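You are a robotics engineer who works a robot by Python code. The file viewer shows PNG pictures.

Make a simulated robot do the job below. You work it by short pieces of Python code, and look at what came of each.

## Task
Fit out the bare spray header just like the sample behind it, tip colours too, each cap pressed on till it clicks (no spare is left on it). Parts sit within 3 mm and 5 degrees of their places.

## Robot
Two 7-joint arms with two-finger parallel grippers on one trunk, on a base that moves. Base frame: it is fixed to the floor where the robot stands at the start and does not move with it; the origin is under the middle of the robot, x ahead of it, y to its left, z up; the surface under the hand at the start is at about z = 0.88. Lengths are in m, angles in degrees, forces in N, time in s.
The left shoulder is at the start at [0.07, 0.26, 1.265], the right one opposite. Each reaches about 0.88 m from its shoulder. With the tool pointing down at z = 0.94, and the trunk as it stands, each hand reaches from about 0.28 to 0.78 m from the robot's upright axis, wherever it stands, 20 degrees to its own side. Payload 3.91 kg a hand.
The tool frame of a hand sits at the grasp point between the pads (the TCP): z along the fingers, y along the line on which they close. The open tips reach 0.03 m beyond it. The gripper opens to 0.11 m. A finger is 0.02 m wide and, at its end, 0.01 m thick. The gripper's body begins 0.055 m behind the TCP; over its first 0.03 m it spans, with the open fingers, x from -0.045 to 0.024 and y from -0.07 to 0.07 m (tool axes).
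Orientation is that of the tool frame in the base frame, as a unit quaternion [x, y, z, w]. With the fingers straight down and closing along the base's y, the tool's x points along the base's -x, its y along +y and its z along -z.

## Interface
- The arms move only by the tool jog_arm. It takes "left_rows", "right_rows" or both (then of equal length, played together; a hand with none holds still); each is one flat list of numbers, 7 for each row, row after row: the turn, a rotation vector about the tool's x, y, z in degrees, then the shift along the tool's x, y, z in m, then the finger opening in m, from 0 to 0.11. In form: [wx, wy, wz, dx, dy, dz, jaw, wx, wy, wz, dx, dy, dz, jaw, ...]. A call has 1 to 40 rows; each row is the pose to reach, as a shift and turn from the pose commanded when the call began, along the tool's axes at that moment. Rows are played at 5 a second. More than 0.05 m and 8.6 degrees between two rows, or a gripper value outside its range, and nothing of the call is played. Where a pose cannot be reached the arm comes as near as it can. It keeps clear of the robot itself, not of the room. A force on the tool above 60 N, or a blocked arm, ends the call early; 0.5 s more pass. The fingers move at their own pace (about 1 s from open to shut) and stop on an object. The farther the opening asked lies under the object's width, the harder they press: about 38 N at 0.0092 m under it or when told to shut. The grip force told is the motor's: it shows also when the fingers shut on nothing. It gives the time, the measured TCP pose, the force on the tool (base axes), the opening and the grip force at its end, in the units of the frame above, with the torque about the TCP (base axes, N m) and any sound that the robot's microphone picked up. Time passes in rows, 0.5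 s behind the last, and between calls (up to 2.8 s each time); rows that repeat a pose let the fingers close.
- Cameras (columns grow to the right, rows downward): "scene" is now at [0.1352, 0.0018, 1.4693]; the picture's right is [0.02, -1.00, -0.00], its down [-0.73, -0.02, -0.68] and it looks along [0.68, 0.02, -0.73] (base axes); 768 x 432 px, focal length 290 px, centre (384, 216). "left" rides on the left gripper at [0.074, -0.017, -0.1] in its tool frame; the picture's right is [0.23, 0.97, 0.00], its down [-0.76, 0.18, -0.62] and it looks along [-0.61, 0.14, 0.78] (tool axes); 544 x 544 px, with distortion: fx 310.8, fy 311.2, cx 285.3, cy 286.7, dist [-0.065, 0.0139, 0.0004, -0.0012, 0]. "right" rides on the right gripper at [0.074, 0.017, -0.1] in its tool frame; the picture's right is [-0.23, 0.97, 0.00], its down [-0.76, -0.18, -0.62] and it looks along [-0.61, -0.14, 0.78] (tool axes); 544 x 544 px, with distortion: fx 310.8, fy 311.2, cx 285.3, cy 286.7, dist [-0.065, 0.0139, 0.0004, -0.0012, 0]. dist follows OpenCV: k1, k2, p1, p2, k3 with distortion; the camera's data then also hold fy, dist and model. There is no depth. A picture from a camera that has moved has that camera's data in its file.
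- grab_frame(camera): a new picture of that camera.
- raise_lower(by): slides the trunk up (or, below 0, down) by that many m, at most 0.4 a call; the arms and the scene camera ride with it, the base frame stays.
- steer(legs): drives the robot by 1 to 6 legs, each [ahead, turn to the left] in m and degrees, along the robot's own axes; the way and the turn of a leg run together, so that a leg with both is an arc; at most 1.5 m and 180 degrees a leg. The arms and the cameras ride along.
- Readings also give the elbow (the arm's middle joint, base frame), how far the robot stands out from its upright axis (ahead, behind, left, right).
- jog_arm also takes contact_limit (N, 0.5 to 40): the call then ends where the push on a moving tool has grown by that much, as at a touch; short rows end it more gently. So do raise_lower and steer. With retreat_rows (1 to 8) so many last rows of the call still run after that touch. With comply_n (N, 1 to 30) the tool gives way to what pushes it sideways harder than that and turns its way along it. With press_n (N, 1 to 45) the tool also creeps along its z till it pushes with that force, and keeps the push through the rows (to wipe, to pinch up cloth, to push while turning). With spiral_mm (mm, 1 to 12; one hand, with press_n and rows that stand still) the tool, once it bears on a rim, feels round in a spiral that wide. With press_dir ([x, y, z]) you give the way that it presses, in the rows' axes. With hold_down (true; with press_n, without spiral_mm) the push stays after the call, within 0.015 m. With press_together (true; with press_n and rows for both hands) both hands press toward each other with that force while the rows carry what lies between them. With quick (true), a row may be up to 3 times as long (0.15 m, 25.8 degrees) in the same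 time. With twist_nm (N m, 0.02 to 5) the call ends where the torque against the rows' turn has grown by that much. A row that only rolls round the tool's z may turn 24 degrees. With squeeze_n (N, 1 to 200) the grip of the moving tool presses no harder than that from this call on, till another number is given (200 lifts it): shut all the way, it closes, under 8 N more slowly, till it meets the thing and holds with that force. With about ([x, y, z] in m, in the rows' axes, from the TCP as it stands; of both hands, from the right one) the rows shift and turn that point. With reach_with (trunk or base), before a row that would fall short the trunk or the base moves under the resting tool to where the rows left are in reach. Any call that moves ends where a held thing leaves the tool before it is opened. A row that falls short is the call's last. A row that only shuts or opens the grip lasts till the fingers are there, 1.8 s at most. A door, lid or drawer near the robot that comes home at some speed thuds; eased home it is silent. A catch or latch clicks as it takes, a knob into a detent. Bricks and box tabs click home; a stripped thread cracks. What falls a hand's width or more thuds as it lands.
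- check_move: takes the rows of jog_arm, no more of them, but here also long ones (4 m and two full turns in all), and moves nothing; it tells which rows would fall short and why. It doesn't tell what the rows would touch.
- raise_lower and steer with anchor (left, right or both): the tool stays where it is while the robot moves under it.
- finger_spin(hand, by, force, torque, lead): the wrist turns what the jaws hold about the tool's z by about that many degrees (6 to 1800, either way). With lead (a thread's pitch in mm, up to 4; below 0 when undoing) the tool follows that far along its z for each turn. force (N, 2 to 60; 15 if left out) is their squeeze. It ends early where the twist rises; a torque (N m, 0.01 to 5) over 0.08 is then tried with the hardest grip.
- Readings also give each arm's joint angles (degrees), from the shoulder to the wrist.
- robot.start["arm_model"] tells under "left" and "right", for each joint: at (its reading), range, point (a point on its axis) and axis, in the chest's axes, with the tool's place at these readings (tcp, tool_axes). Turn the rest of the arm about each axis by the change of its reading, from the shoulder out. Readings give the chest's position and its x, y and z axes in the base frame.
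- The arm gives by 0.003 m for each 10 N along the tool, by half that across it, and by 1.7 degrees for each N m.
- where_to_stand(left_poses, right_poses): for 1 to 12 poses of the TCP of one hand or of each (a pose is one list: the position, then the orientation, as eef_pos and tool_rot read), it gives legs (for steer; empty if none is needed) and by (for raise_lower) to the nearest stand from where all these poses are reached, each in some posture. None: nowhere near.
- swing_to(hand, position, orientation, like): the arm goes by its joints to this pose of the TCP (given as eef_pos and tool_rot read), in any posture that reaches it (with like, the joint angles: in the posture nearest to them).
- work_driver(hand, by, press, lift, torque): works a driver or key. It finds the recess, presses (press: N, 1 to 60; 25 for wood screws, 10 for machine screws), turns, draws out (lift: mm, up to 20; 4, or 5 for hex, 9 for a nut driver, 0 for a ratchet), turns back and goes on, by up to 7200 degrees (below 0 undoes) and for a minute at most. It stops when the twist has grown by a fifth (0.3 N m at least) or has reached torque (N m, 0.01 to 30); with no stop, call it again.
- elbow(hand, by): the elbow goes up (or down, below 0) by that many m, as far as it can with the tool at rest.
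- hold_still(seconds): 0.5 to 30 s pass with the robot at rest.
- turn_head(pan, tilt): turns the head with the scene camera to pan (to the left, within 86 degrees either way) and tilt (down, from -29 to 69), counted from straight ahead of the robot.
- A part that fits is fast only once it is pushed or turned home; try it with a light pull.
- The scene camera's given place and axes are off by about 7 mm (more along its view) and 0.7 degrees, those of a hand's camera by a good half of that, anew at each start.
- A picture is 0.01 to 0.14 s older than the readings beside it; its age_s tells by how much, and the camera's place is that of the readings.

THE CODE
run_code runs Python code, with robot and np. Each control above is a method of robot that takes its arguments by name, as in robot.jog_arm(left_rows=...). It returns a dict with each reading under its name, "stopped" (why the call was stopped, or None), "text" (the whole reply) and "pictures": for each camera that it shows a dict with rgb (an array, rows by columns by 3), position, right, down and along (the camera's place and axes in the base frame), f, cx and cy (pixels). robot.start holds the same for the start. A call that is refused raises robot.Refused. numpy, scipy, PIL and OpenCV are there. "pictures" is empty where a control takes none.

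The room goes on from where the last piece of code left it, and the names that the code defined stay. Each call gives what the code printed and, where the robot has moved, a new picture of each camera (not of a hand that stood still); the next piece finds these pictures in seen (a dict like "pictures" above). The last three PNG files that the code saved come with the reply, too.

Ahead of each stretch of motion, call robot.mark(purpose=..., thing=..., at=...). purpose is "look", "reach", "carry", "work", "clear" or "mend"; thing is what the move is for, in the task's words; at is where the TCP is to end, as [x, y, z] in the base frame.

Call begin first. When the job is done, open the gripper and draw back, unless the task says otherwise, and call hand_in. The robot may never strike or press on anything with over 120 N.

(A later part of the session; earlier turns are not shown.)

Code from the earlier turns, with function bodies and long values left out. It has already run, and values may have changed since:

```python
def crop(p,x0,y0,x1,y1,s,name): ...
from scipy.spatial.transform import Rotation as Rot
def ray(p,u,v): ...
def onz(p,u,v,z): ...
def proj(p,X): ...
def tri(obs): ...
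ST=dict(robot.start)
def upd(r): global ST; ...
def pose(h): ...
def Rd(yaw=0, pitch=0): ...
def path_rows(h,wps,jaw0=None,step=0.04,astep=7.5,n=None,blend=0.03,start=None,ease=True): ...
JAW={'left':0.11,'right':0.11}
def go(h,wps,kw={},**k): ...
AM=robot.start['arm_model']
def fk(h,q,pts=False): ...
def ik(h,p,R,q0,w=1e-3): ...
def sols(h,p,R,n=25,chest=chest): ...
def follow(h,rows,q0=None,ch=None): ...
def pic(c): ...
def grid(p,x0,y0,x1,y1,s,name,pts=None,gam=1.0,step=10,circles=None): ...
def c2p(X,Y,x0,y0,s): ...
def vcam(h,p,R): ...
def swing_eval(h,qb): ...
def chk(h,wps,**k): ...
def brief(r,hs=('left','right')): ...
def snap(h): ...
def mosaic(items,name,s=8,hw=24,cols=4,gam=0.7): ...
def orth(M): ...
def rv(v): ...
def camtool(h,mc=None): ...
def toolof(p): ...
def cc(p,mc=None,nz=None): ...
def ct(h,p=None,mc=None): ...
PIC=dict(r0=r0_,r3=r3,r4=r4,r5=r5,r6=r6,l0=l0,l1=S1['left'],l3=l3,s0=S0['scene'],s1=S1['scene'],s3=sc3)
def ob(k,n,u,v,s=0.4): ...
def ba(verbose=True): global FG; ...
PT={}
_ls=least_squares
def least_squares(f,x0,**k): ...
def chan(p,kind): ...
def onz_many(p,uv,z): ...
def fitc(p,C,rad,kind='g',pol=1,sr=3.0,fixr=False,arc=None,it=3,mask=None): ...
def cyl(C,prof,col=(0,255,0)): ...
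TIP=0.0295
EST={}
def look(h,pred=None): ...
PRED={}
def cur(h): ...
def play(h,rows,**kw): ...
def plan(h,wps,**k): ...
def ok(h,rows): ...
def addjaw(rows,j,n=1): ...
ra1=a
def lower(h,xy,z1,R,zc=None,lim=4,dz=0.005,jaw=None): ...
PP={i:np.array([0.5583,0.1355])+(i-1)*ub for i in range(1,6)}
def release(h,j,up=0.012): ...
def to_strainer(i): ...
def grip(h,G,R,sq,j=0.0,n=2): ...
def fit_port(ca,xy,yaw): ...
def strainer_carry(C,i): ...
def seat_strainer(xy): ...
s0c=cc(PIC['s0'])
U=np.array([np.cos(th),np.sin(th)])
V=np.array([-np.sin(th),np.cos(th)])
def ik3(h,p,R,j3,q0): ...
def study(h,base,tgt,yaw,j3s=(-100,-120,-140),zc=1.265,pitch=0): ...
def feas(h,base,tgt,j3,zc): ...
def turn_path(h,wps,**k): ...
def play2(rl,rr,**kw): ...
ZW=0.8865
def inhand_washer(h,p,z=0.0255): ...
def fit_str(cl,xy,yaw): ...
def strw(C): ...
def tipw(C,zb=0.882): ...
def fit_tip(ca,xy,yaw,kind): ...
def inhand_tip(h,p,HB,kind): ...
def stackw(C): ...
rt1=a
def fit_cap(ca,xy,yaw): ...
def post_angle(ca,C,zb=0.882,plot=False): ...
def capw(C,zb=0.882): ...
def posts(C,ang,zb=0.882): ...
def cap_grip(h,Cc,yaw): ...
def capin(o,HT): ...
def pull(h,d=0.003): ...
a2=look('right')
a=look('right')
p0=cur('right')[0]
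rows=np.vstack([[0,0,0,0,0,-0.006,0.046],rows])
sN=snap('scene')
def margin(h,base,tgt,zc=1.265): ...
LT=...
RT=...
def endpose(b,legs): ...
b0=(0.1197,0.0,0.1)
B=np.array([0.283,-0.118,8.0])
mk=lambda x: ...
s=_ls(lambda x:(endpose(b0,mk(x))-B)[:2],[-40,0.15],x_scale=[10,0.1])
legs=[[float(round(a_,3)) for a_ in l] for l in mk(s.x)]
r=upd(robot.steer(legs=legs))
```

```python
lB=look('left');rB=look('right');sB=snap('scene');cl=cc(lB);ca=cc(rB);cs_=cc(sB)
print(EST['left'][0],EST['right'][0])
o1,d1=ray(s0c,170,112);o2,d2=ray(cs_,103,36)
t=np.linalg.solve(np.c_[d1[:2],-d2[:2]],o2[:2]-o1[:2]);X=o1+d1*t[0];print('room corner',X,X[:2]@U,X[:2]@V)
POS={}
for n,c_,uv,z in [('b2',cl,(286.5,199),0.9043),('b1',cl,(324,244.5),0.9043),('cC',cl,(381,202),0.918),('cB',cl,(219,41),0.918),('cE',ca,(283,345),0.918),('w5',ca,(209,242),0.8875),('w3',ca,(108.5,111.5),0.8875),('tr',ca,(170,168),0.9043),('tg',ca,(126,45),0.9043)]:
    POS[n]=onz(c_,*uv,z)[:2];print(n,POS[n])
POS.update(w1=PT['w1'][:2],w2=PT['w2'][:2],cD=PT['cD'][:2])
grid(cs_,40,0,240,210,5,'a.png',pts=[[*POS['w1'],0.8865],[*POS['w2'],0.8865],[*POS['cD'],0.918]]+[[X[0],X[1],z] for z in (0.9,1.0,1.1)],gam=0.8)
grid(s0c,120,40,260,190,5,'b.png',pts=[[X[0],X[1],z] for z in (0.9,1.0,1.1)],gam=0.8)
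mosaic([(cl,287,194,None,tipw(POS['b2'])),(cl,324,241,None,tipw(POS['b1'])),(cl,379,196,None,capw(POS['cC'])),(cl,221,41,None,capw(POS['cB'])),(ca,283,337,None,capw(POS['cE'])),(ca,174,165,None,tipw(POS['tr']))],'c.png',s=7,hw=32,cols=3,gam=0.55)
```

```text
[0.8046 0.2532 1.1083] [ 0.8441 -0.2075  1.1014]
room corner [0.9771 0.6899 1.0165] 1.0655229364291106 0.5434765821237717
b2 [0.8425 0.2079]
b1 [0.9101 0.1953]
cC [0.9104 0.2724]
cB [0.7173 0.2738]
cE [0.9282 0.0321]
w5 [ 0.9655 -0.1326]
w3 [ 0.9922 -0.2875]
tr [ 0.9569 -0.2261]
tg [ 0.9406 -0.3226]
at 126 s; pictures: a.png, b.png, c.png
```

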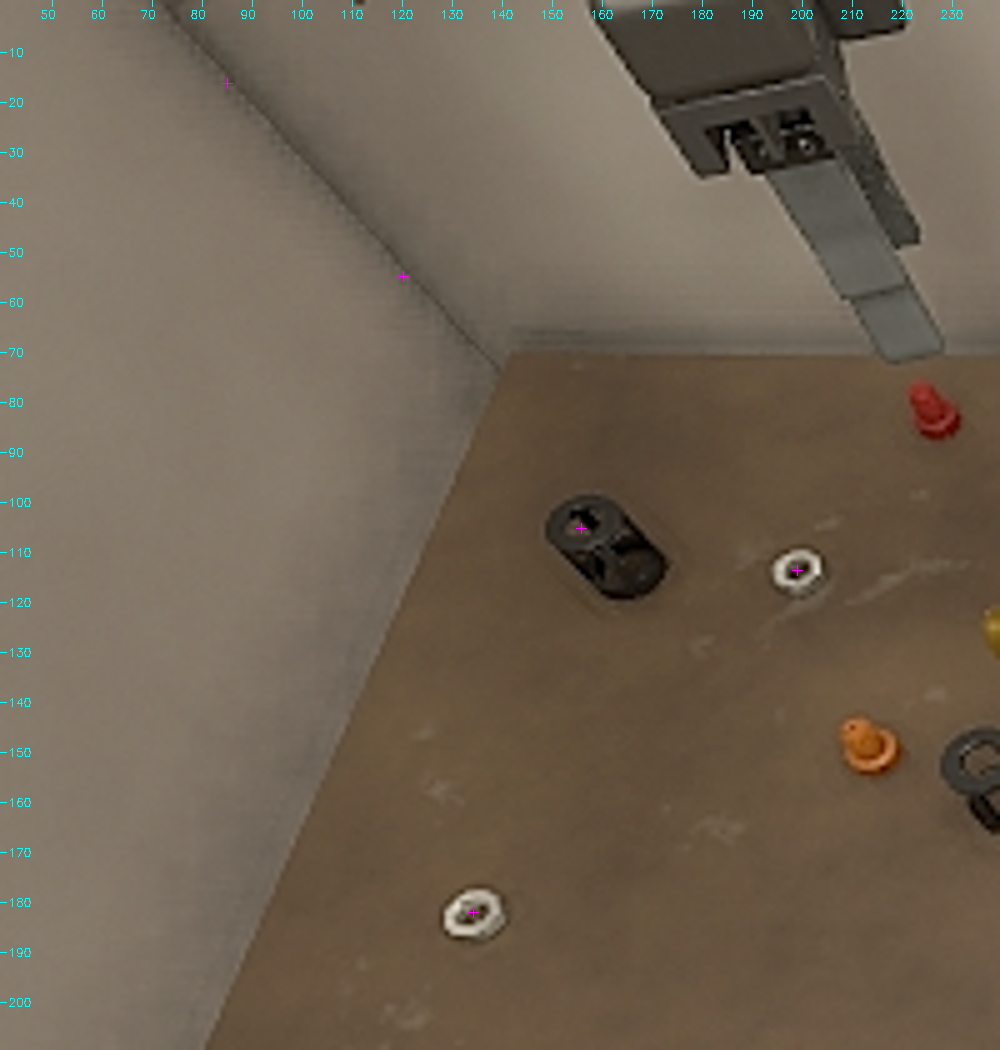

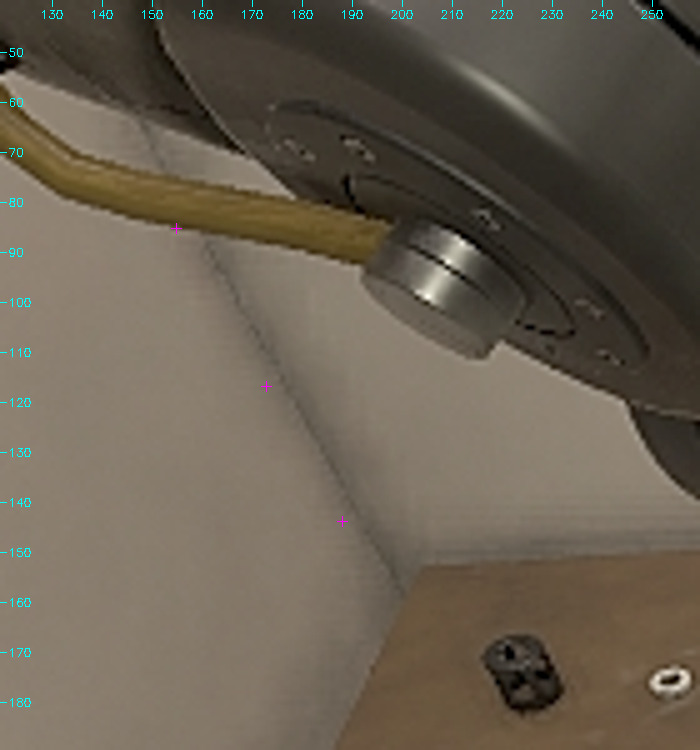

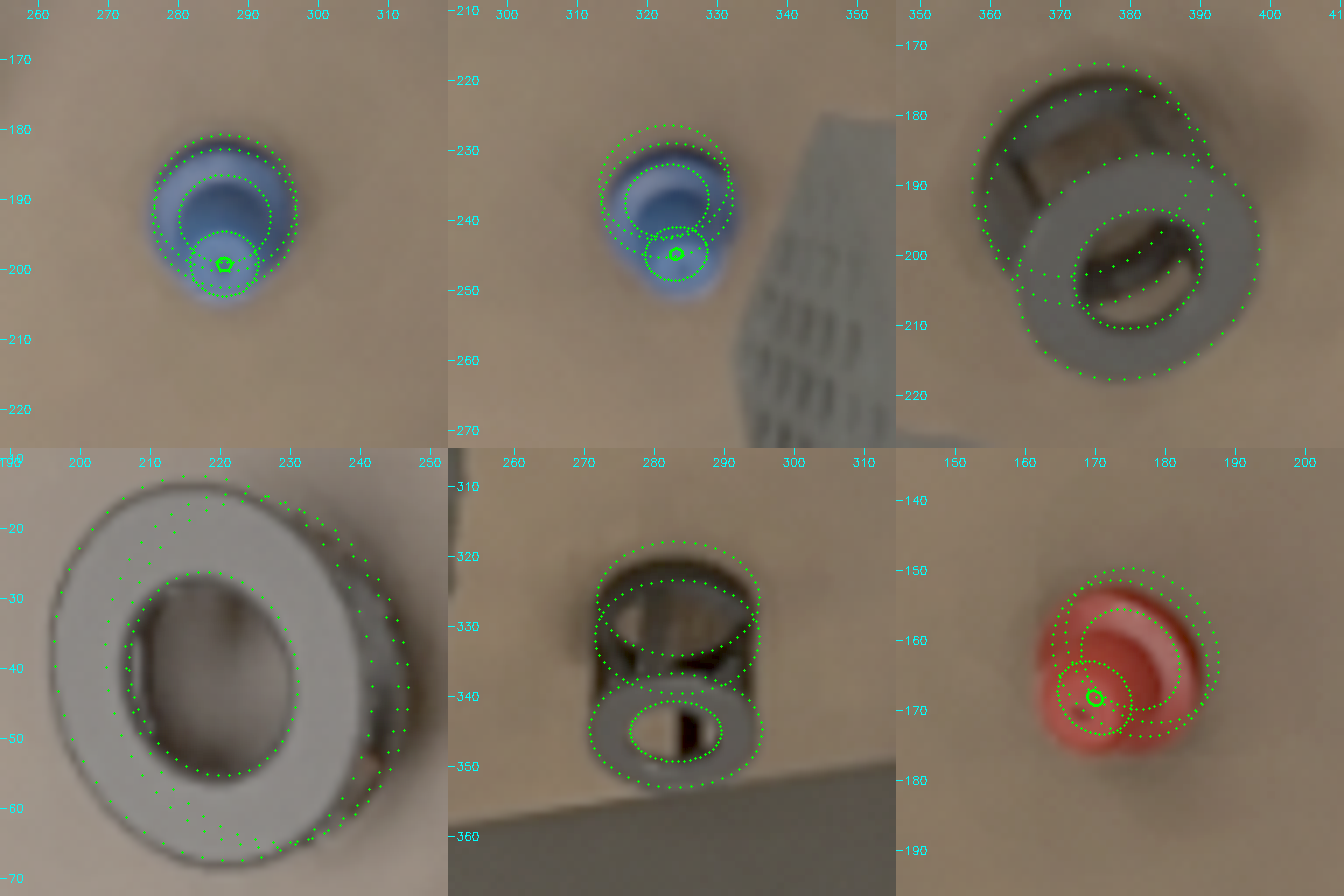

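```python
POS['b1']=onz(cl,324.5,247.5,0.9043)[:2];POS['b2']=onz(cl,286.5,199.7,0.9043)[:2];POS['tr']=onz(ca,168,170.5,0.9043)[:2]
POS['cD']=onz(cs_,156.5,104.2,0.918)[:2];print(POS['cD'])
print([post_angle(cl,POS[n]) for n in ('cC',)],post_angle(ca,POS['cE']),post_angle(cc(ra1),POS['cB']),post_angle(cc(rt1),POS['cB']))
robot.mark(purpose='reach',thing='seal',at=[*POS['w1'],0.912])
r=upd(robot.steer(legs=[[0,28]]));brief(r);print(ST['robot x, y, heading'],ST['left_elbow'],np.array(ST['left_elbow'][:2])@V)
for h in ('left','right'): PRED[h]=None;EST[h]=None
lb=look('left')
rows=plan('left',[([*POS['w1'],0.99],Rd(320),0.034),([*POS['w1'],0.936],Rd(320),0.034)],step=0.03,blend=0.02)
def elbow_v(h,rows):
    p0,r0=cur(h); q=np.array(ST[h+'_joint angles'],float)
    ch=np.array(ST['chest position']); CA=Rot.from_matrix(np.array(ST['chest axes']).T);out=[]
    for r in rows:
        p=p0+r0.apply(r[3:6]);R=r0*Rot.from_rotvec(r[:3],degrees=True)
        q,e=ik(h,CA.inv().apply(p-ch),CA.inv()*R,q,w=0.02);out.append((CA.apply(fk(h,q,True)[2][3])+ch)[:2]@V)
    return np.round(out,3)
print(elbow_v('left',rows));ok('left',rows)
```

```text
[0.8167 0.5   ]
[(np.float64(21.0), np.float64(28.5), np.float64(32.3))] (np.float64(85.0), np.float64(20.8), np.float64(26.9)) (np.float64(11.0), np.float64(25.0), np.float64(33.4)) (np.float64(11.0), np.float64(21.6), np.float64(28.1))
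left [0.57   0.4557 1.108 ] ypr [-33.7  -0.1  -0.4] w 0.0474 gf 0.0 F [0.0, 0.6, 0.3] T [-0.01, 0.0, -0.05] q [ 120   30 -124   91  -72   26   77]
right [0.82   0.067  1.1007] ypr [113.3   0.3   0.1] w 0.0347 gf 0.1 F [-0.7, -0.4, -0.3] T [0.0, 0.0, -0.01] q [ 117   20 -115   97  -71   23   89]
t 128.6 stopped None []
[0.2841, -0.1143, 36.5] [0.3331, 0.4469, 1.422] 0.394821299775385
[0.396 0.394 0.391 0.386 0.381 0.376 0.375 0.374 0.373]
at 129 s; pictures: scene, right, left
```

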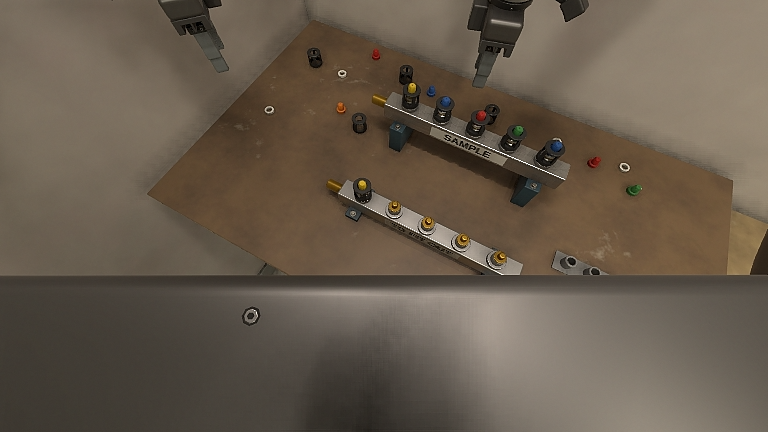

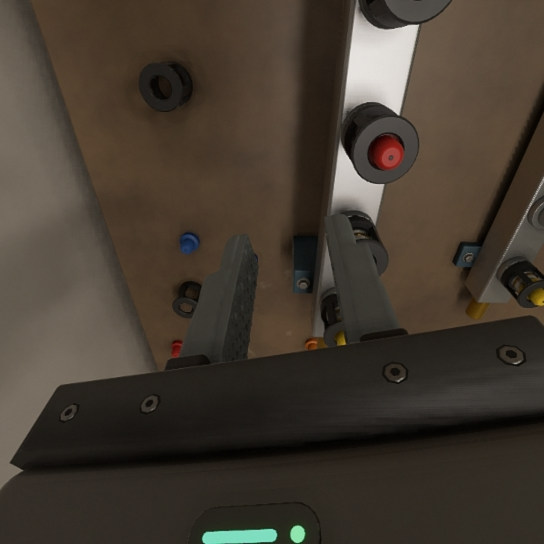

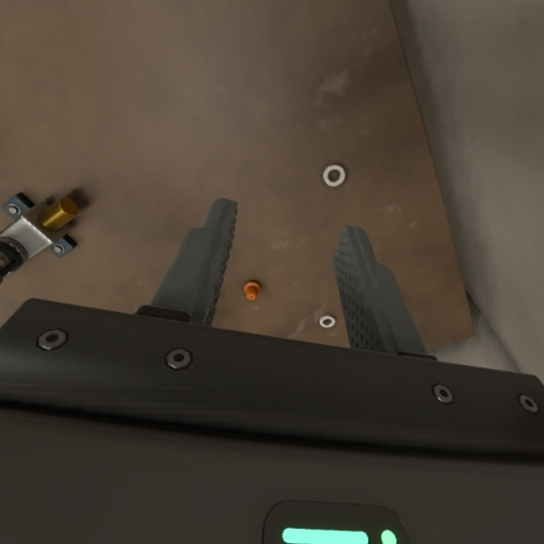

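```python
rT=look('right');lT=lb
def fit_washer(c,xy,yaw,sr=5):
    f=fitc(c,[*xy,ZW],0.0111,'B',1,arc=[((yaw+90)%360,40),((yaw+270)%360,40),(yaw%360,60)],sr=sr);f2=fitc(c,f[0],0.0067,'B',-1,sr=2)
    print('washer',f,f2);return (f[0][:2]+f2[0][:2])/2
def washer_pick(h,xy,yaw):
    """from the hover: measure, go down, grip"""
    a=look(h);c=cc(a);xy2=fit_washer(c,xy,yaw);print(EST[h][0],'shift',xy2-xy)
    assert np.linalg.norm(xy2-xy)<0.005
    lower(h,xy2,0.8827+TIP,Rd(yaw),zc=0.922,lim=3)
    if ST['stopped']:
        play(h,[[0,0,0,0,0,-0.0007,JAW[h]],[0,0,0,0,0,-0.0007,0.0]],squeeze_n=12)
    else: play(h,[[0,0,0,0,0,0,0.0]],squeeze_n=12)
    b=look(h);cb=ct(h,b)
    g=fitc(cb,[0,0,0.0255],0.0111,'B',1,arc=(180,50),fixr=True,sr=6);print('in hand',g)
    assert 0.019<ST[h+'_gripper_width']<0.024
    return (cb,286,236,None,cyl(g[0],[(0.0255,0.0067),(0.0255,0.0111)])),g[0]
W=fit_washer(cc(lb),POS['w1'],326)
rows=plan('left',[([*W,0.99],Rd(338),0.034),([*W,0.936],Rd(338),0.034)],step=0.03,blend=0.02)
play('left',ok('left',rows));print('elbow v',np.array(ST['left_elbow'][:2])@V)
im,o=washer_pick('left',W,338);mosaic([im],'a.png',s=8,hw=44,cols=1)
```

```text
washer (array([0.6245, 0.4857, 0.8865]), np.float64(0.0112551026617919), 0.11, 52) (array([0.6246, 0.4856, 0.8865]), np.float64(0.006542972375691842), 0.103, 72)
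left [0.6243 0.484  0.9363] ypr [-22.    0.2   0.1] w 0.0335 gf 0.1 F [0.1, 0.2, -0.8] T [-0.03, -0.02, -0.01] q [  98   21 -127   68  -61   19   81]
t 130.8 stopped None []
elbow v 0.37726701059796985
meas-pred mm [ 0.8 -1.7  0.2] [ 0.09  0.08 -0.01]
washer (array([0.6242, 0.486 , 0.8865]), np.float64(0.01117548467916639), 0.111, 52) (array([0.6243, 0.486 , 0.8865]), np.float64(0.00660492809886639), 0.052, 66)
[0.625  0.4847 0.9361] shift [-0.0003  0.0003]
left [0.6246 0.4864 0.9132] ypr [-22.    0.2   0.1] w 0.0335 gf 0.1 F [-0.4, -0.8, -0.2] T [-0.03, 0.0, 0.0] q [  95   21 -127   66  -59   18   80]
t 132.3 stopped None []
left [0.625  0.4868 0.9134] ypr [-22.    0.2   0.1] w 0.0211 gf 10.8 F [0.2, 0.4, 0.9] T [0.0, -0.02, 0.0] q [  95   21 -127   66  -59   18   80]
t 133.7 stopped None []
meas-pred mm [0.2 0.3 1.3] [ 0.1   0.18 -0.02]
in hand (array([-0.0001, -0.0004,  0.0255]), 0.0111, 0.054, 21)
at 134 s; pictures: scene, left, a.png
```

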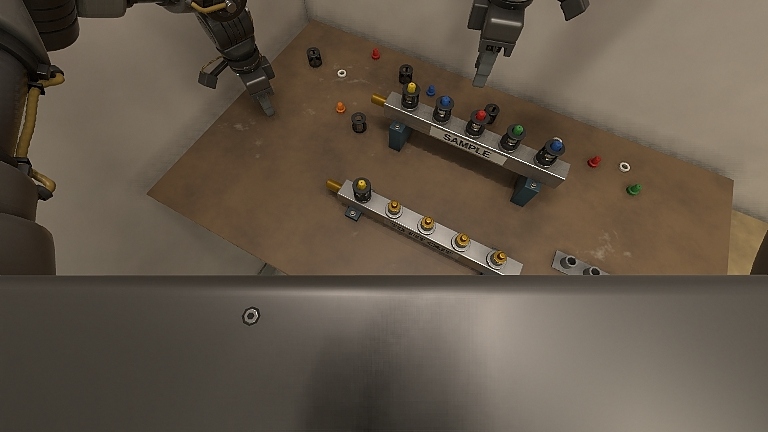

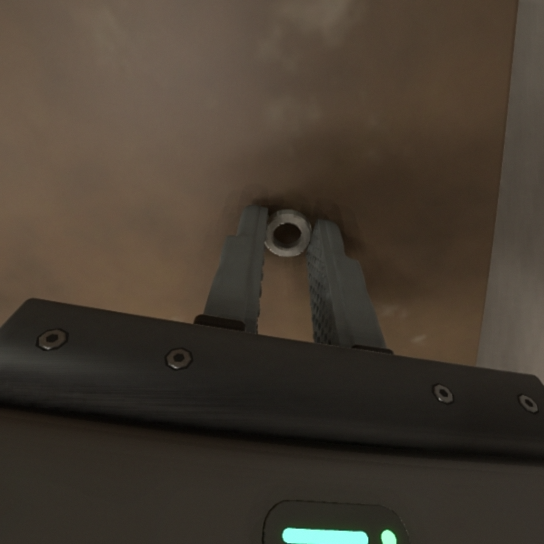

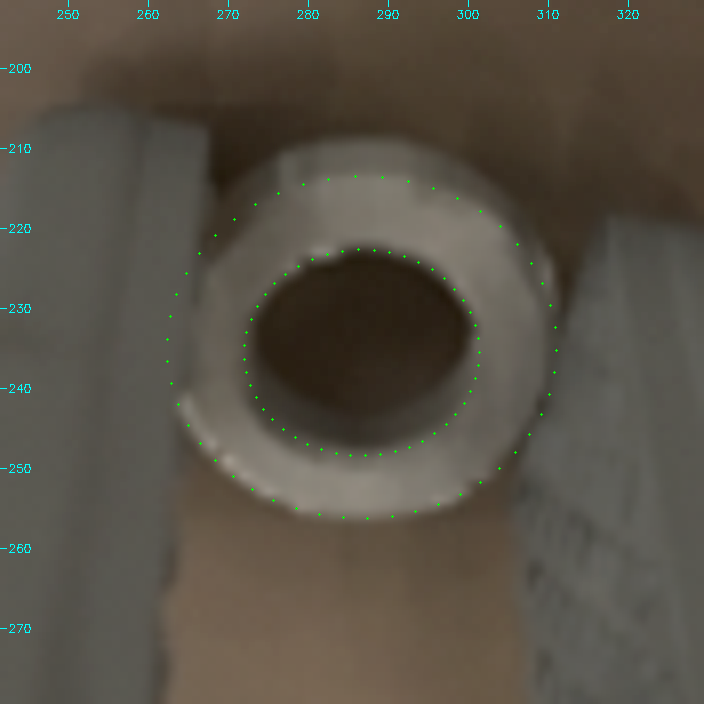

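```python
ZS=0.956
def fit_str(cl,xy,yaw):
    near=(yaw+180)%360
    f1=fitc(cl,[*xy,0.937],0.017,'g',1,arc=(near,100),sr=5);f2=fitc(cl,[*f1[0][:2],ZS-0.0015],0.0112,'y',1,arc=(near,95),sr=4,fixr=True)
    print('shoulder',f1,'\nflange',f2);return f1,f2
def washer_hover(h,i,yaw):
    a=look(h);c=cc(a);cb=ct(h,a);print(EST[h][0])
    g=fitc(cb,[0,0,0.0255],0.0111,'B',1,arc=(180,50),fixr=True,sr=4);print('in hand now',g)
    F=fit_str(c,PP[i],yaw);tp,tR=EST[h]
    mosaic([(c,286,216,None,strw(F[1][0])+cyl(F[0][0],[(0.937,0.017)],(255,0,0))+cyl(tp+tR.apply([o[0],o[1],0]),[(tp[2]-0.0255,0.0111),(tp[2]-0.0255,0.0067)],(0,0,255)))],'a.png',s=8,hw=52,cols=1)
    return F[1][0][:2]
p0=cur('left')[0];H=np.array([*PP[2],1.018])
rows=plan('left',[(p0+[0,0,0.04],Rd(338),0),(p0+[-0.01,-0.08,0.12],Rd(330),0),(H+[0.003,0.04,0.025],Rd(295),0),(H,Rd(290),0)],step=0.035,blend=0.02)
rows=np.vstack([[0,0,0,0,0,-0.004,0],rows])
print(elbow_v('left',rows))
print(robot.check_move(left_rows=[float(x) for x in np.array(rows).ravel()])['text'])
r2=plan('left',[([*PP[2],1.03],Rd(290),0),([*PP[2],0.984],Rd(290),0)],n=6);print(robot.check_move(left_rows=[float(x) for x in r2.ravel()])['text'])
```

```text
[0.376 0.377 0.38  0.382 0.382 0.379 0.376 0.37  0.362 0.351 0.337 0.321 0.301 0.279 0.254 0.228 0.209 0.201]
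every row is in reach
every row is in reach
at 134 s; pictures: scene
```

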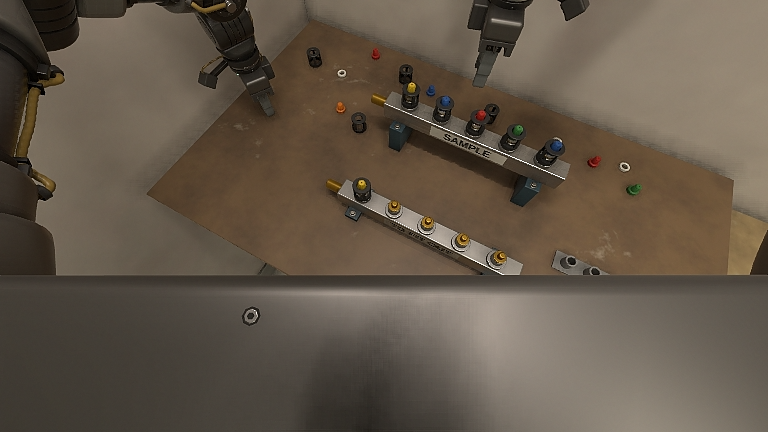

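```python
robot.mark(purpose='carry',thing='seal',at=[*PP[2],0.987])
play('left',rows)
xy=washer_hover('left',2,290)
```

```text
left [0.5673 0.0646 1.0196] ypr [-70.    0.   -0.2] w 0.0211 gf 11.0 F [0.0, -0.1, 1.1] T [-0.01, 0.0, 0.01] q [ 108   -8 -105  120  -66    7  111]
t 137.8 stopped None []
meas-pred mm [-1.6 -1.1  0.3] [-0.07  0.12 -0.08]
[0.5673 0.0655 1.0182]
in hand now (array([-0.0012, -0.0008,  0.0255]), 0.0111, 0.211, 13)
shoulder (array([0.5688, 0.0664, 0.937 ]), np.float64(0.016968774789083287), 0.11, 37) 
flange (array([0.5687, 0.0661, 0.9545]), 0.0112, 0.05, 39)
at 138 s; pictures: scene, left, a.png
```

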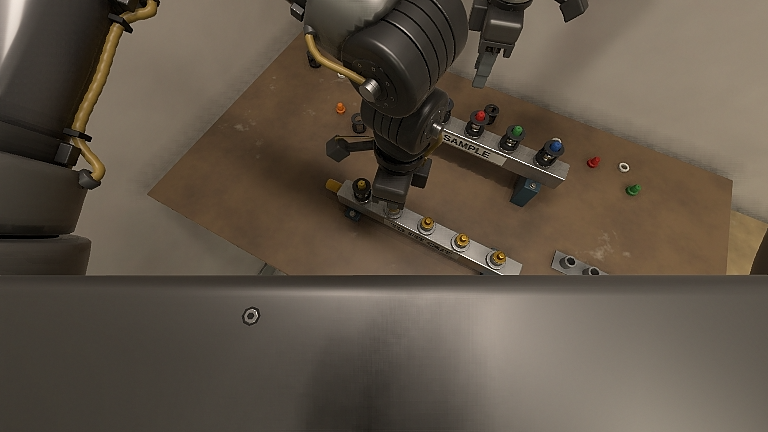

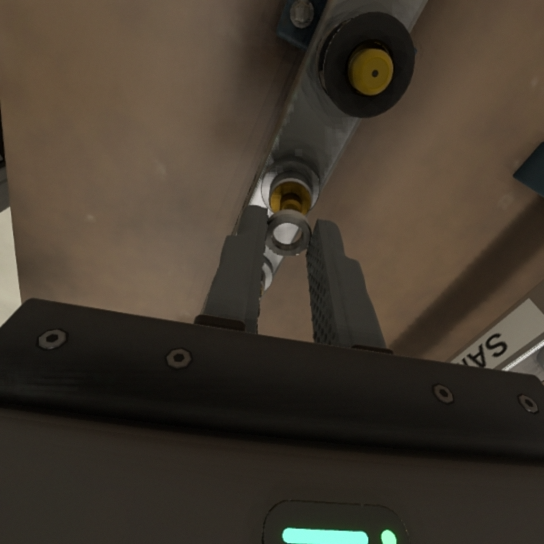

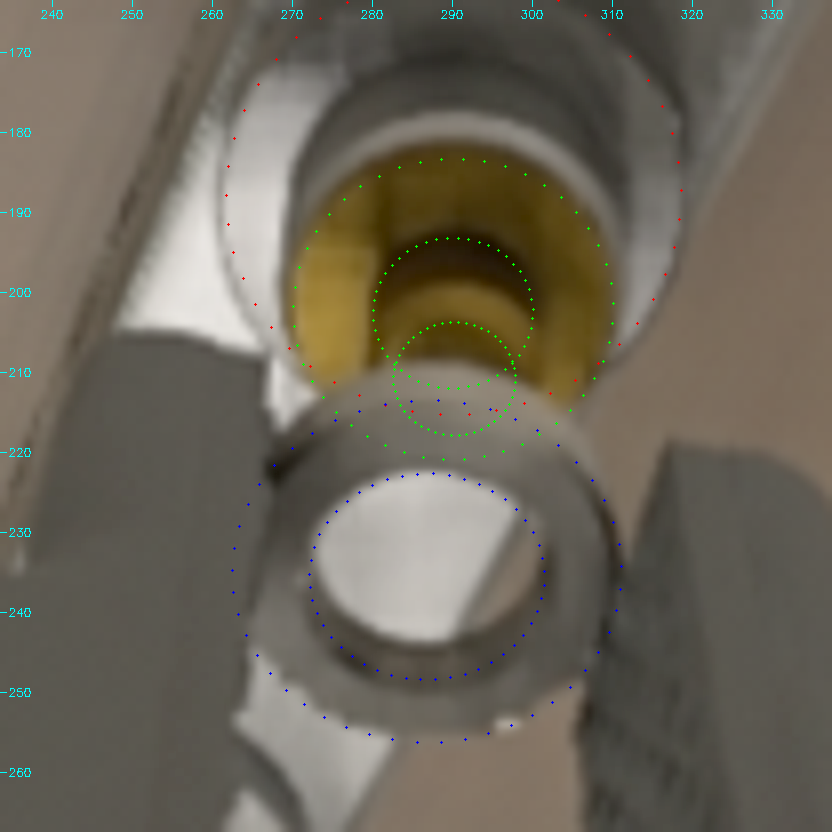

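```python
def washer_seat(h,xy,o,yaw):
    lower(h,np.array(xy)-Rd(yaw).apply([o[0],o[1],0])[:2],0.982,Rd(yaw),lim=3)
    a=look(h);z=EST[h][0][2];print('z',z)
    if z<0.9905:
        release(h,0.032);b=look(h)
        mosaic([(cc(a),286,230),(cc(b),286,230)],'a.png',s=7,hw=44,cols=2)
    else:
        print('TOO HIGH');mosaic([(cc(a),286,230)],'a.png',s=9,hw=44,cols=1)
washer_seat('left',xy,o,290)
```

```text
left [0.5694 0.0666 0.9966] ypr [-70.    0.2   0.3] w 0.0211 gf 9.7 F [0.6, 0.4, 0.5] T [0.03, -0.05, -0.02] q [ 105   -8 -107  119  -66    4  110]
t 139.6 stopped stopped in row 7 (left hand): the force on the tool changed by as much as was asked; the commanded pose now lies on the row's line, as far along as the tool got ["stopped in row 7 (left hand): the force on the tool changed by as much as was asked; the commanded pose now lies on the row's line, as far along as the tool got"]
z 0.9967236364935276
TOO HIGH
at 140 s; pictures: scene, left, a.png
```

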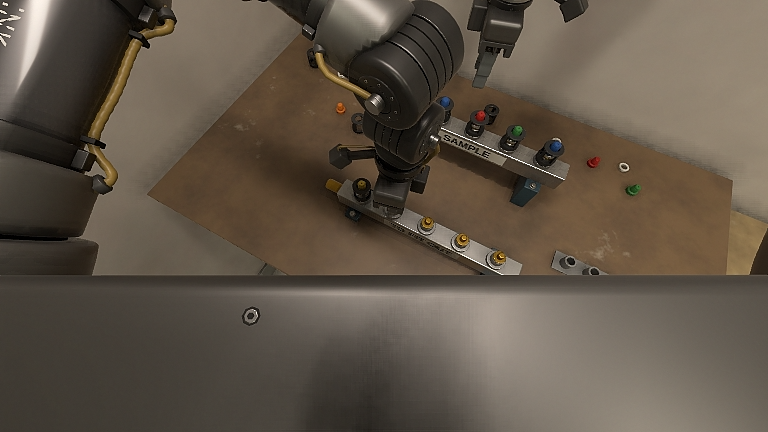

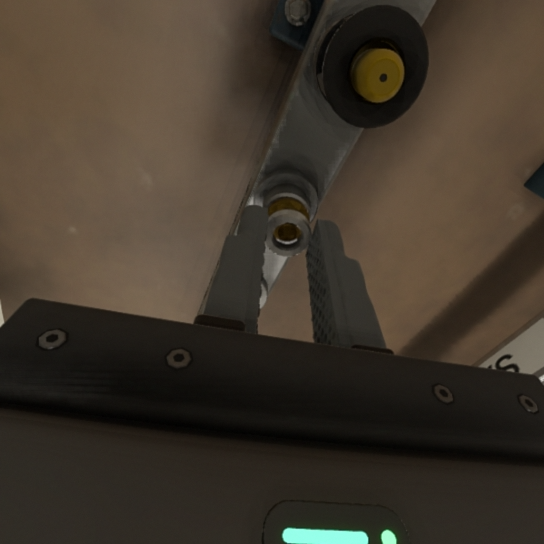

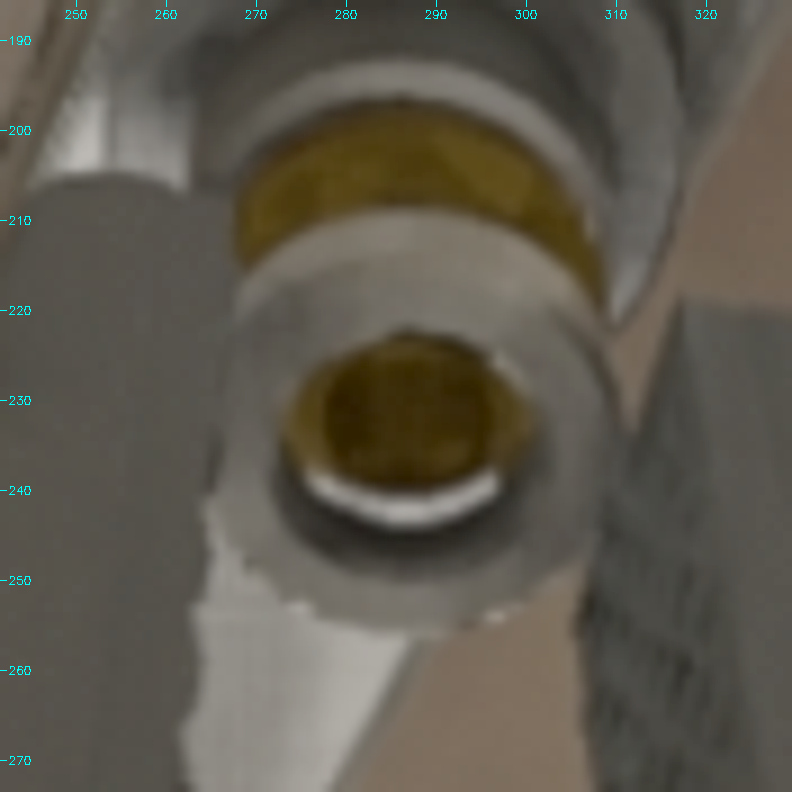

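```python
p0,r0=cur('left');xy2=(p0+r0.apply([0.0009,0,0]))[:2]
robot.mark(purpose='carry',thing='seal',at=[*PP[2],0.987])
rows=[[0,0,0,0.0009,0,-0.0005,0]]+[[0,0,0,0.0009,0,z,0] for z in (0.003,0.007,0.011,0.015)]
play('left',rows,contact_limit=3)
a=look('left');z=EST['left'][0][2];print(z)
if z<0.9905:
    release('left',0.032)
b=look('left');mosaic([(cc(a),286,230),(cc(b),286,230)],'a.png',s=7,hw=44,cols=2)
```

```text
left [0.5693 0.068  0.9879] ypr [-70.    0.2   0.3] w 0.0211 gf 10.8 F [1.0, -0.5, -0.2] T [0.02, -0.01, 0.0] q [ 104   -8 -108  119  -66    3  110]
t 141.2 stopped stopped in row 5 (left hand): the force on the tool changed by as much as was asked; the commanded pose now lies on the row's line, as far along as the tool got ["stopped in row 5 (left hand): the force on the tool changed by as much as was asked; the commanded pose now lies on the row's line, as far along as the tool got"]
0.9875799822953135
left [0.5694 0.0681 0.9879] ypr [-70.    0.2   0.3] w 0.0319 gf 0.1 F [0.2, -0.1, -0.3] T [-0.03, -0.01, -0.01] q [ 104   -8 -108  119  -66    3  110]
t 141.8 stopped None []
meas-pred mm [ 0.1  0.  -0. ] [-0.    0.01 -0.  ]
at 142 s; pictures: scene, left, a.png
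```

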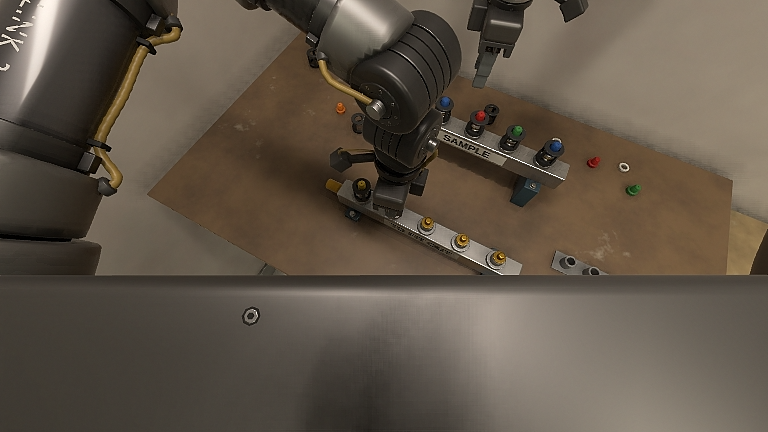

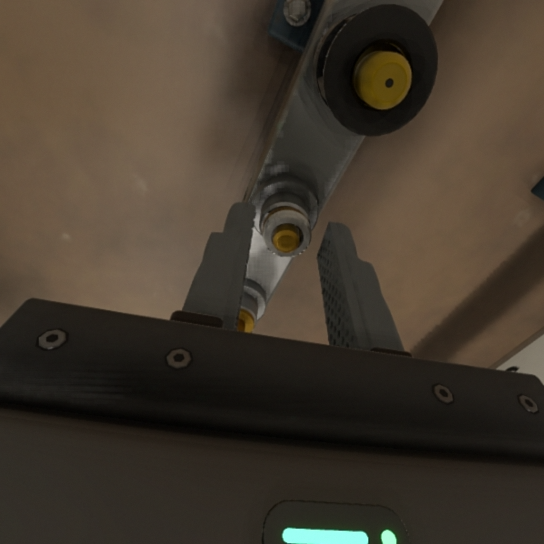

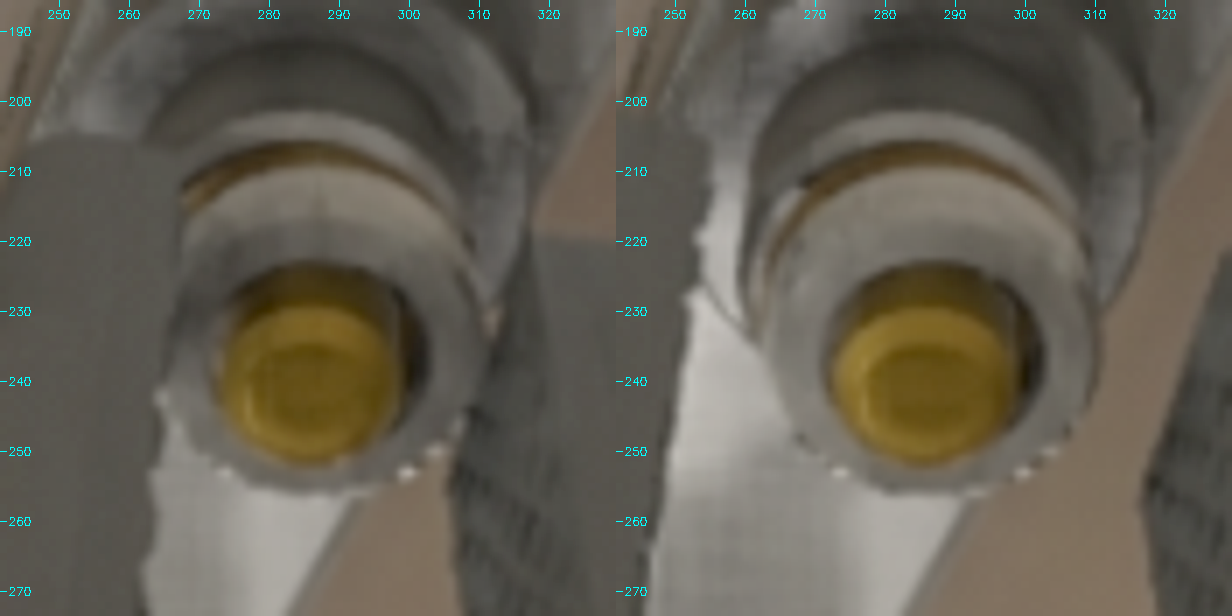

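```python
p0=cur('left')[0]
robot.mark(purpose='clear',thing='seal',at=[0.555,0.27,1.10])
rows=plan('left',[(p0+[0,0,0.06],Rd(290),0.032),([0.555,0.27,1.10],Rd(310),0.034)],step=0.035,blend=0.02)
rows=np.vstack([[0,0,0,0,0,-0.006,0.032],rows]);print(elbow_v('left',rows))
play('left',ok('left',rows))
robot.mark(purpose='reach',thing='seals behind the sample',at=[*POS['w2'],0.912])
r=upd(robot.steer(legs=[[0,-28.5]]));brief(r);print(ST['robot x, y, heading'])
for h in ('left','right'): PRED[h]=None;EST[h]=None
lb=look('left');a=look('right')
for yaw in (8,53,98,143):
    rr=plan('right',[([0.93,-0.16,1.08],Rd(yaw),0.034),([*POS['w5'],1.03],Rd(yaw),0.034),([*POS['w5'],0.912],Rd(yaw),0.034)])
    print(yaw,robot.check_move(right_rows=[float(x) for x in rr.ravel()])['text'])
for n in ('w5','w3','tr','tg','cE','b1','b2','cC','w2','cD'): print(n,'u %.3f v %.3f'%(POS[n]@U,POS[n]@V))
print('sample u',PP[1]@U+0.2,'v',PP[1]@V,PP[5]@V)
```

```text
[0.203 0.204 0.208 0.226 0.255 0.281 0.306 0.328 0.348 0.36  0.364]
left [0.5537 0.2699 1.0997] ypr [-49.9  -0.4   0. ] w 0.034 gf 0.2 F [-0.6, 0.2, 0.1] T [0.03, 0.02, 0.01] q [ 119   22 -111  120  -68   19  100]
t 144.8 stopped None []
left [0.7065 0.0954 1.099 ] ypr [-78.4  -0.2  -0.1] w 0.034 gf 0.1 F [-0.1, -0.1, 0.0] T [-0.04, 0.0, -0.01] q [ 119   22 -111  120  -68   19  100]
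right [ 0.842  -0.2115  1.1004] ypr [84.7  0.3 -0. ] w 0.0347 gf 0.1 F [1.3, 0.6, -0.3] T [0.0, 0.0, 0.04] q [ 117   20 -115   97  -71   23   89]
t 146.8 stopped None []
[0.2857, -0.1206, 7.9]
8 every row is in reach
53 every row is in reach
98 every row is in reach
143 every row is in reach
w5 u 0.937 v -0.269
w3 u 0.941 v -0.426
tr u 0.918 v -0.359
tg u 0.885 v -0.453
cE u 0.923 v -0.101
b1 u 0.932 v 0.061
b2 u 0.864 v 0.085
cC u 0.940 v 0.140
w2 u 0.881 v 0.297
cD u 0.880 v 0.378
sample u 0.7719182902329156 v 0.054484945600218264 -0.22547294243917998
at 147 s; pictures: scene, right, left
```

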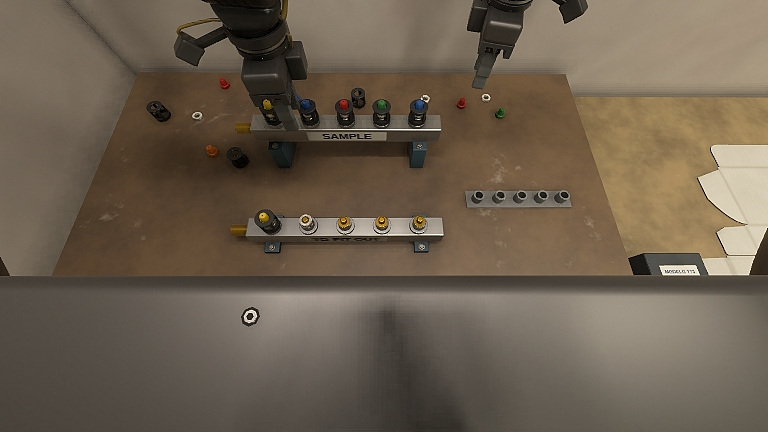

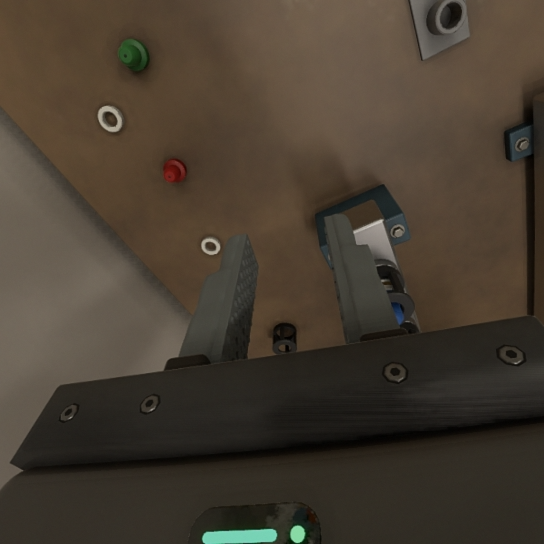

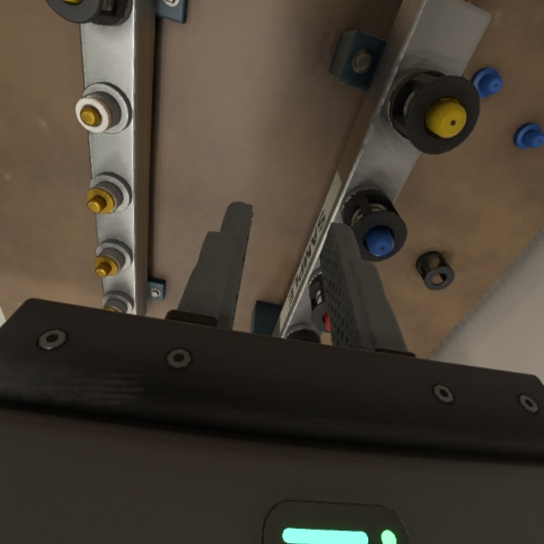

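```python
lS=lb
W5=fit_washer(cc(a),POS['w5'],85);W2=fit_washer(cc(lT),POS['w2'],326)
wl=[([0.76,0.27,1.10],Rd(285),0.034),([0.82,0.40,1.04],Rd(290),0.034),([*W2,0.985],Rd(290),0.034),([*W2,0.936],Rd(290),0.034)]
rl=plan('left',wl,step=0.035,blend=0.02);print(elbow_v('left',rl))
rr=plan('right',[([0.94,-0.15,1.08],Rd(95),0.034),([*W5,1.03],Rd(98),0.034),([*W5,0.936],Rd(98),0.034)],n=len(rl),blend=0.02)
robot.mark(purpose='reach',thing='seals behind the sample',at=[*W2,0.912])
play2(rl,rr);print('elbow v',np.array(ST['left_elbow'][:2])@V,ST['chest position'])
```

```text
washer (array([ 0.9658, -0.1321,  0.8865]), np.float64(0.011165073610095904), 0.111, 53) (array([ 0.9659, -0.1323,  0.8865]), np.float64(0.00658826901605626), 0.127, 72)
washer (array([0.8295, 0.4196, 0.8865]), np.float64(0.011158634022943653), 0.161, 52) (array([0.8295, 0.4196, 0.8865]), np.float64(0.006329421815997008), 0.013, 72)
[0.231 0.254 0.274 0.29  0.304 0.314 0.32  0.322 0.322 0.319 0.314 0.311 0.307 0.305 0.304]
left [0.8295 0.4178 0.9363] ypr [-69.9  -0.2   0.1] w 0.034 gf 0.1 F [-0.6, 0.5, -0.2] T [0.02, 0.0, -0.02] q [  96   37 -126   60  -63   20   39]
right [ 0.9652 -0.1318  0.9344] ypr [98.  -0.2 -0. ] w 0.0347 gf 0.0 F [0.2, 0.1, -0.1] T [0.03, -0.02, -0.01] q [  93   -7 -136   38  -59   36   55]
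t 150.3 stopped None []
elbow v 0.30875857728070827 [0.2828, -0.1175, 1.268]
at 150 s; pictures: scene, right, left
```

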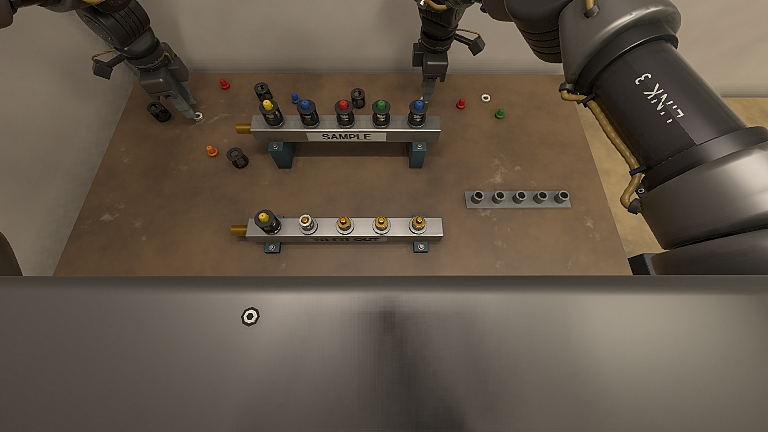

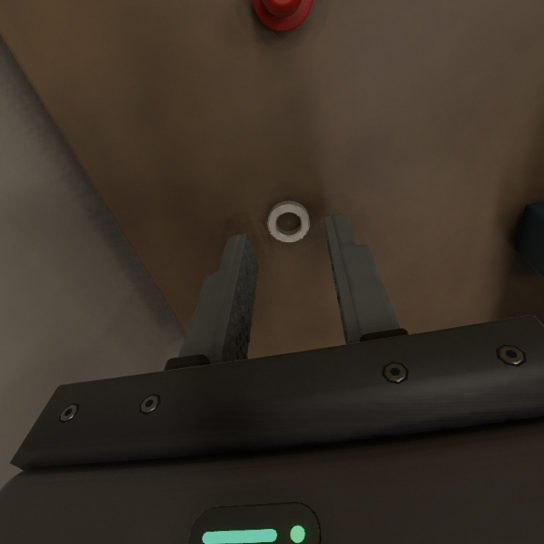

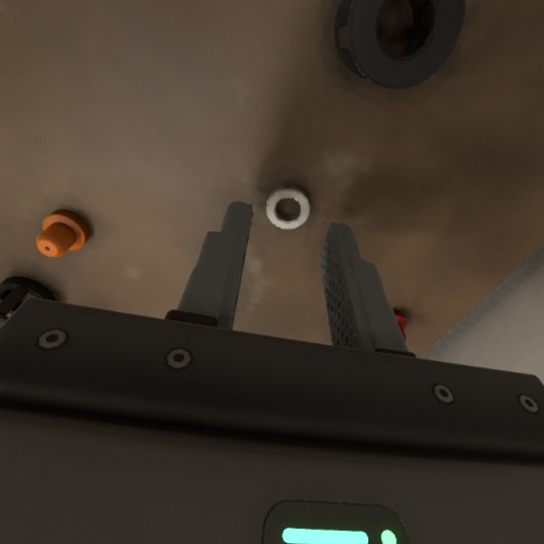

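```python
robot.mark(purpose='reach',thing='seal',at=[*W2,0.912])
imL,oL=washer_pick('left',W2,290)
robot.mark(purpose='reach',thing='seal',at=[*W5,0.912])
imR,oR=washer_pick('right',W5,98)
mosaic([imL,imR],'a.png',s=8,hw=44,cols=2)
p0=cur('left')[0]
for i in (3,4):
    H=np.array([*PP[i],1.018])
    rows=plan('left',[(p0+[0,0,0.04],Rd(290),0),([0.76,0.36,1.04],Rd(290),0),([0.64,0.15,1.05],Rd(285),0),(H+[0.003,0.03,0.02],Rd(280),0),(H,Rd(280),0),(H-[0,0,0.035],Rd(280),0)],step=0.035,blend=0.02)
    print(i,robot.check_move(left_rows=[float(x) for x in rows.ravel()])['text'])
```

```text
meas-pred mm [ 0.1 -1.4  0. ] [-0.12 -0.19  0.01]
washer (array([0.8288, 0.4203, 0.8865]), np.float64(0.011207815252086627), 0.056, 53) (array([0.8288, 0.4202, 0.8865]), np.float64(0.006586859956750176), 0.099, 66)
[0.8296 0.4188 0.936 ] shift [-0.0007  0.0006]
left [0.8286 0.4206 0.9135] ypr [-69.9  -0.2   0.1] w 0.034 gf 0.0 F [-0.8, -0.3, 0.7] T [-0.03, 0.01, 0.03] q [  94   36 -126   58  -61   20   38]
t 152.3 stopped None []
left [0.8289 0.4205 0.914 ] ypr [-70.1   0.3  -0.1] w 0.0215 gf 10.6 F [0.0, -0.1, 1.2] T [-0.02, 0.01, 0.02] q [  94   36 -126   58  -62   20   38]
t 153.9 stopped None []
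meas-pred mm [-0.2 -0.2  1.7] [ 0.21  0.24 -0.05]
in hand (array([ 0.0002, -0.0004,  0.0255]), 0.0111, 0.049, 21)
meas-pred mm [-0.8 -0.3 -1. ] [ 0.24 -0.07  0.02]
washer (array([ 0.9656, -0.1324,  0.8865]), np.float64(0.01119549118649272), 0.109, 48) (array([ 0.9656, -0.1323,  0.8865]), np.float64(0.0067516313146729606), 0.057, 72)
[ 0.9654 -0.1324  0.9354] shift [-0.0002 -0.0002]
right [ 0.9666 -0.1329  0.9115] ypr [98.   0.2  0. ] w 0.0347 gf 0.0 F [-0.4, 0.7, -0.1] T [0.03, 0.0, -0.01] q [  90   -9 -139   34  -57   38   55]
t 155.5 stopped None []
right [ 0.9668 -0.1328  0.9118] ypr [98.   0.5  0. ] w 0.0215 gf 9.8 F [-0.3, -0.1, 1.6] T [0.01, 0.02, 0.02] q [  90   -9 -139   34  -57   39   55]
t 157.0 stopped None []
meas-pred mm [0.8 0.1 0.3] [-0.38 -0.   -0.01]
in hand (array([-0.0001,  0.0003,  0.0255]), 0.0111, 0.075, 21)
3 every row is in reach
4 every row is in reach
at 157 s; pictures: scene, right, left, a.png
```

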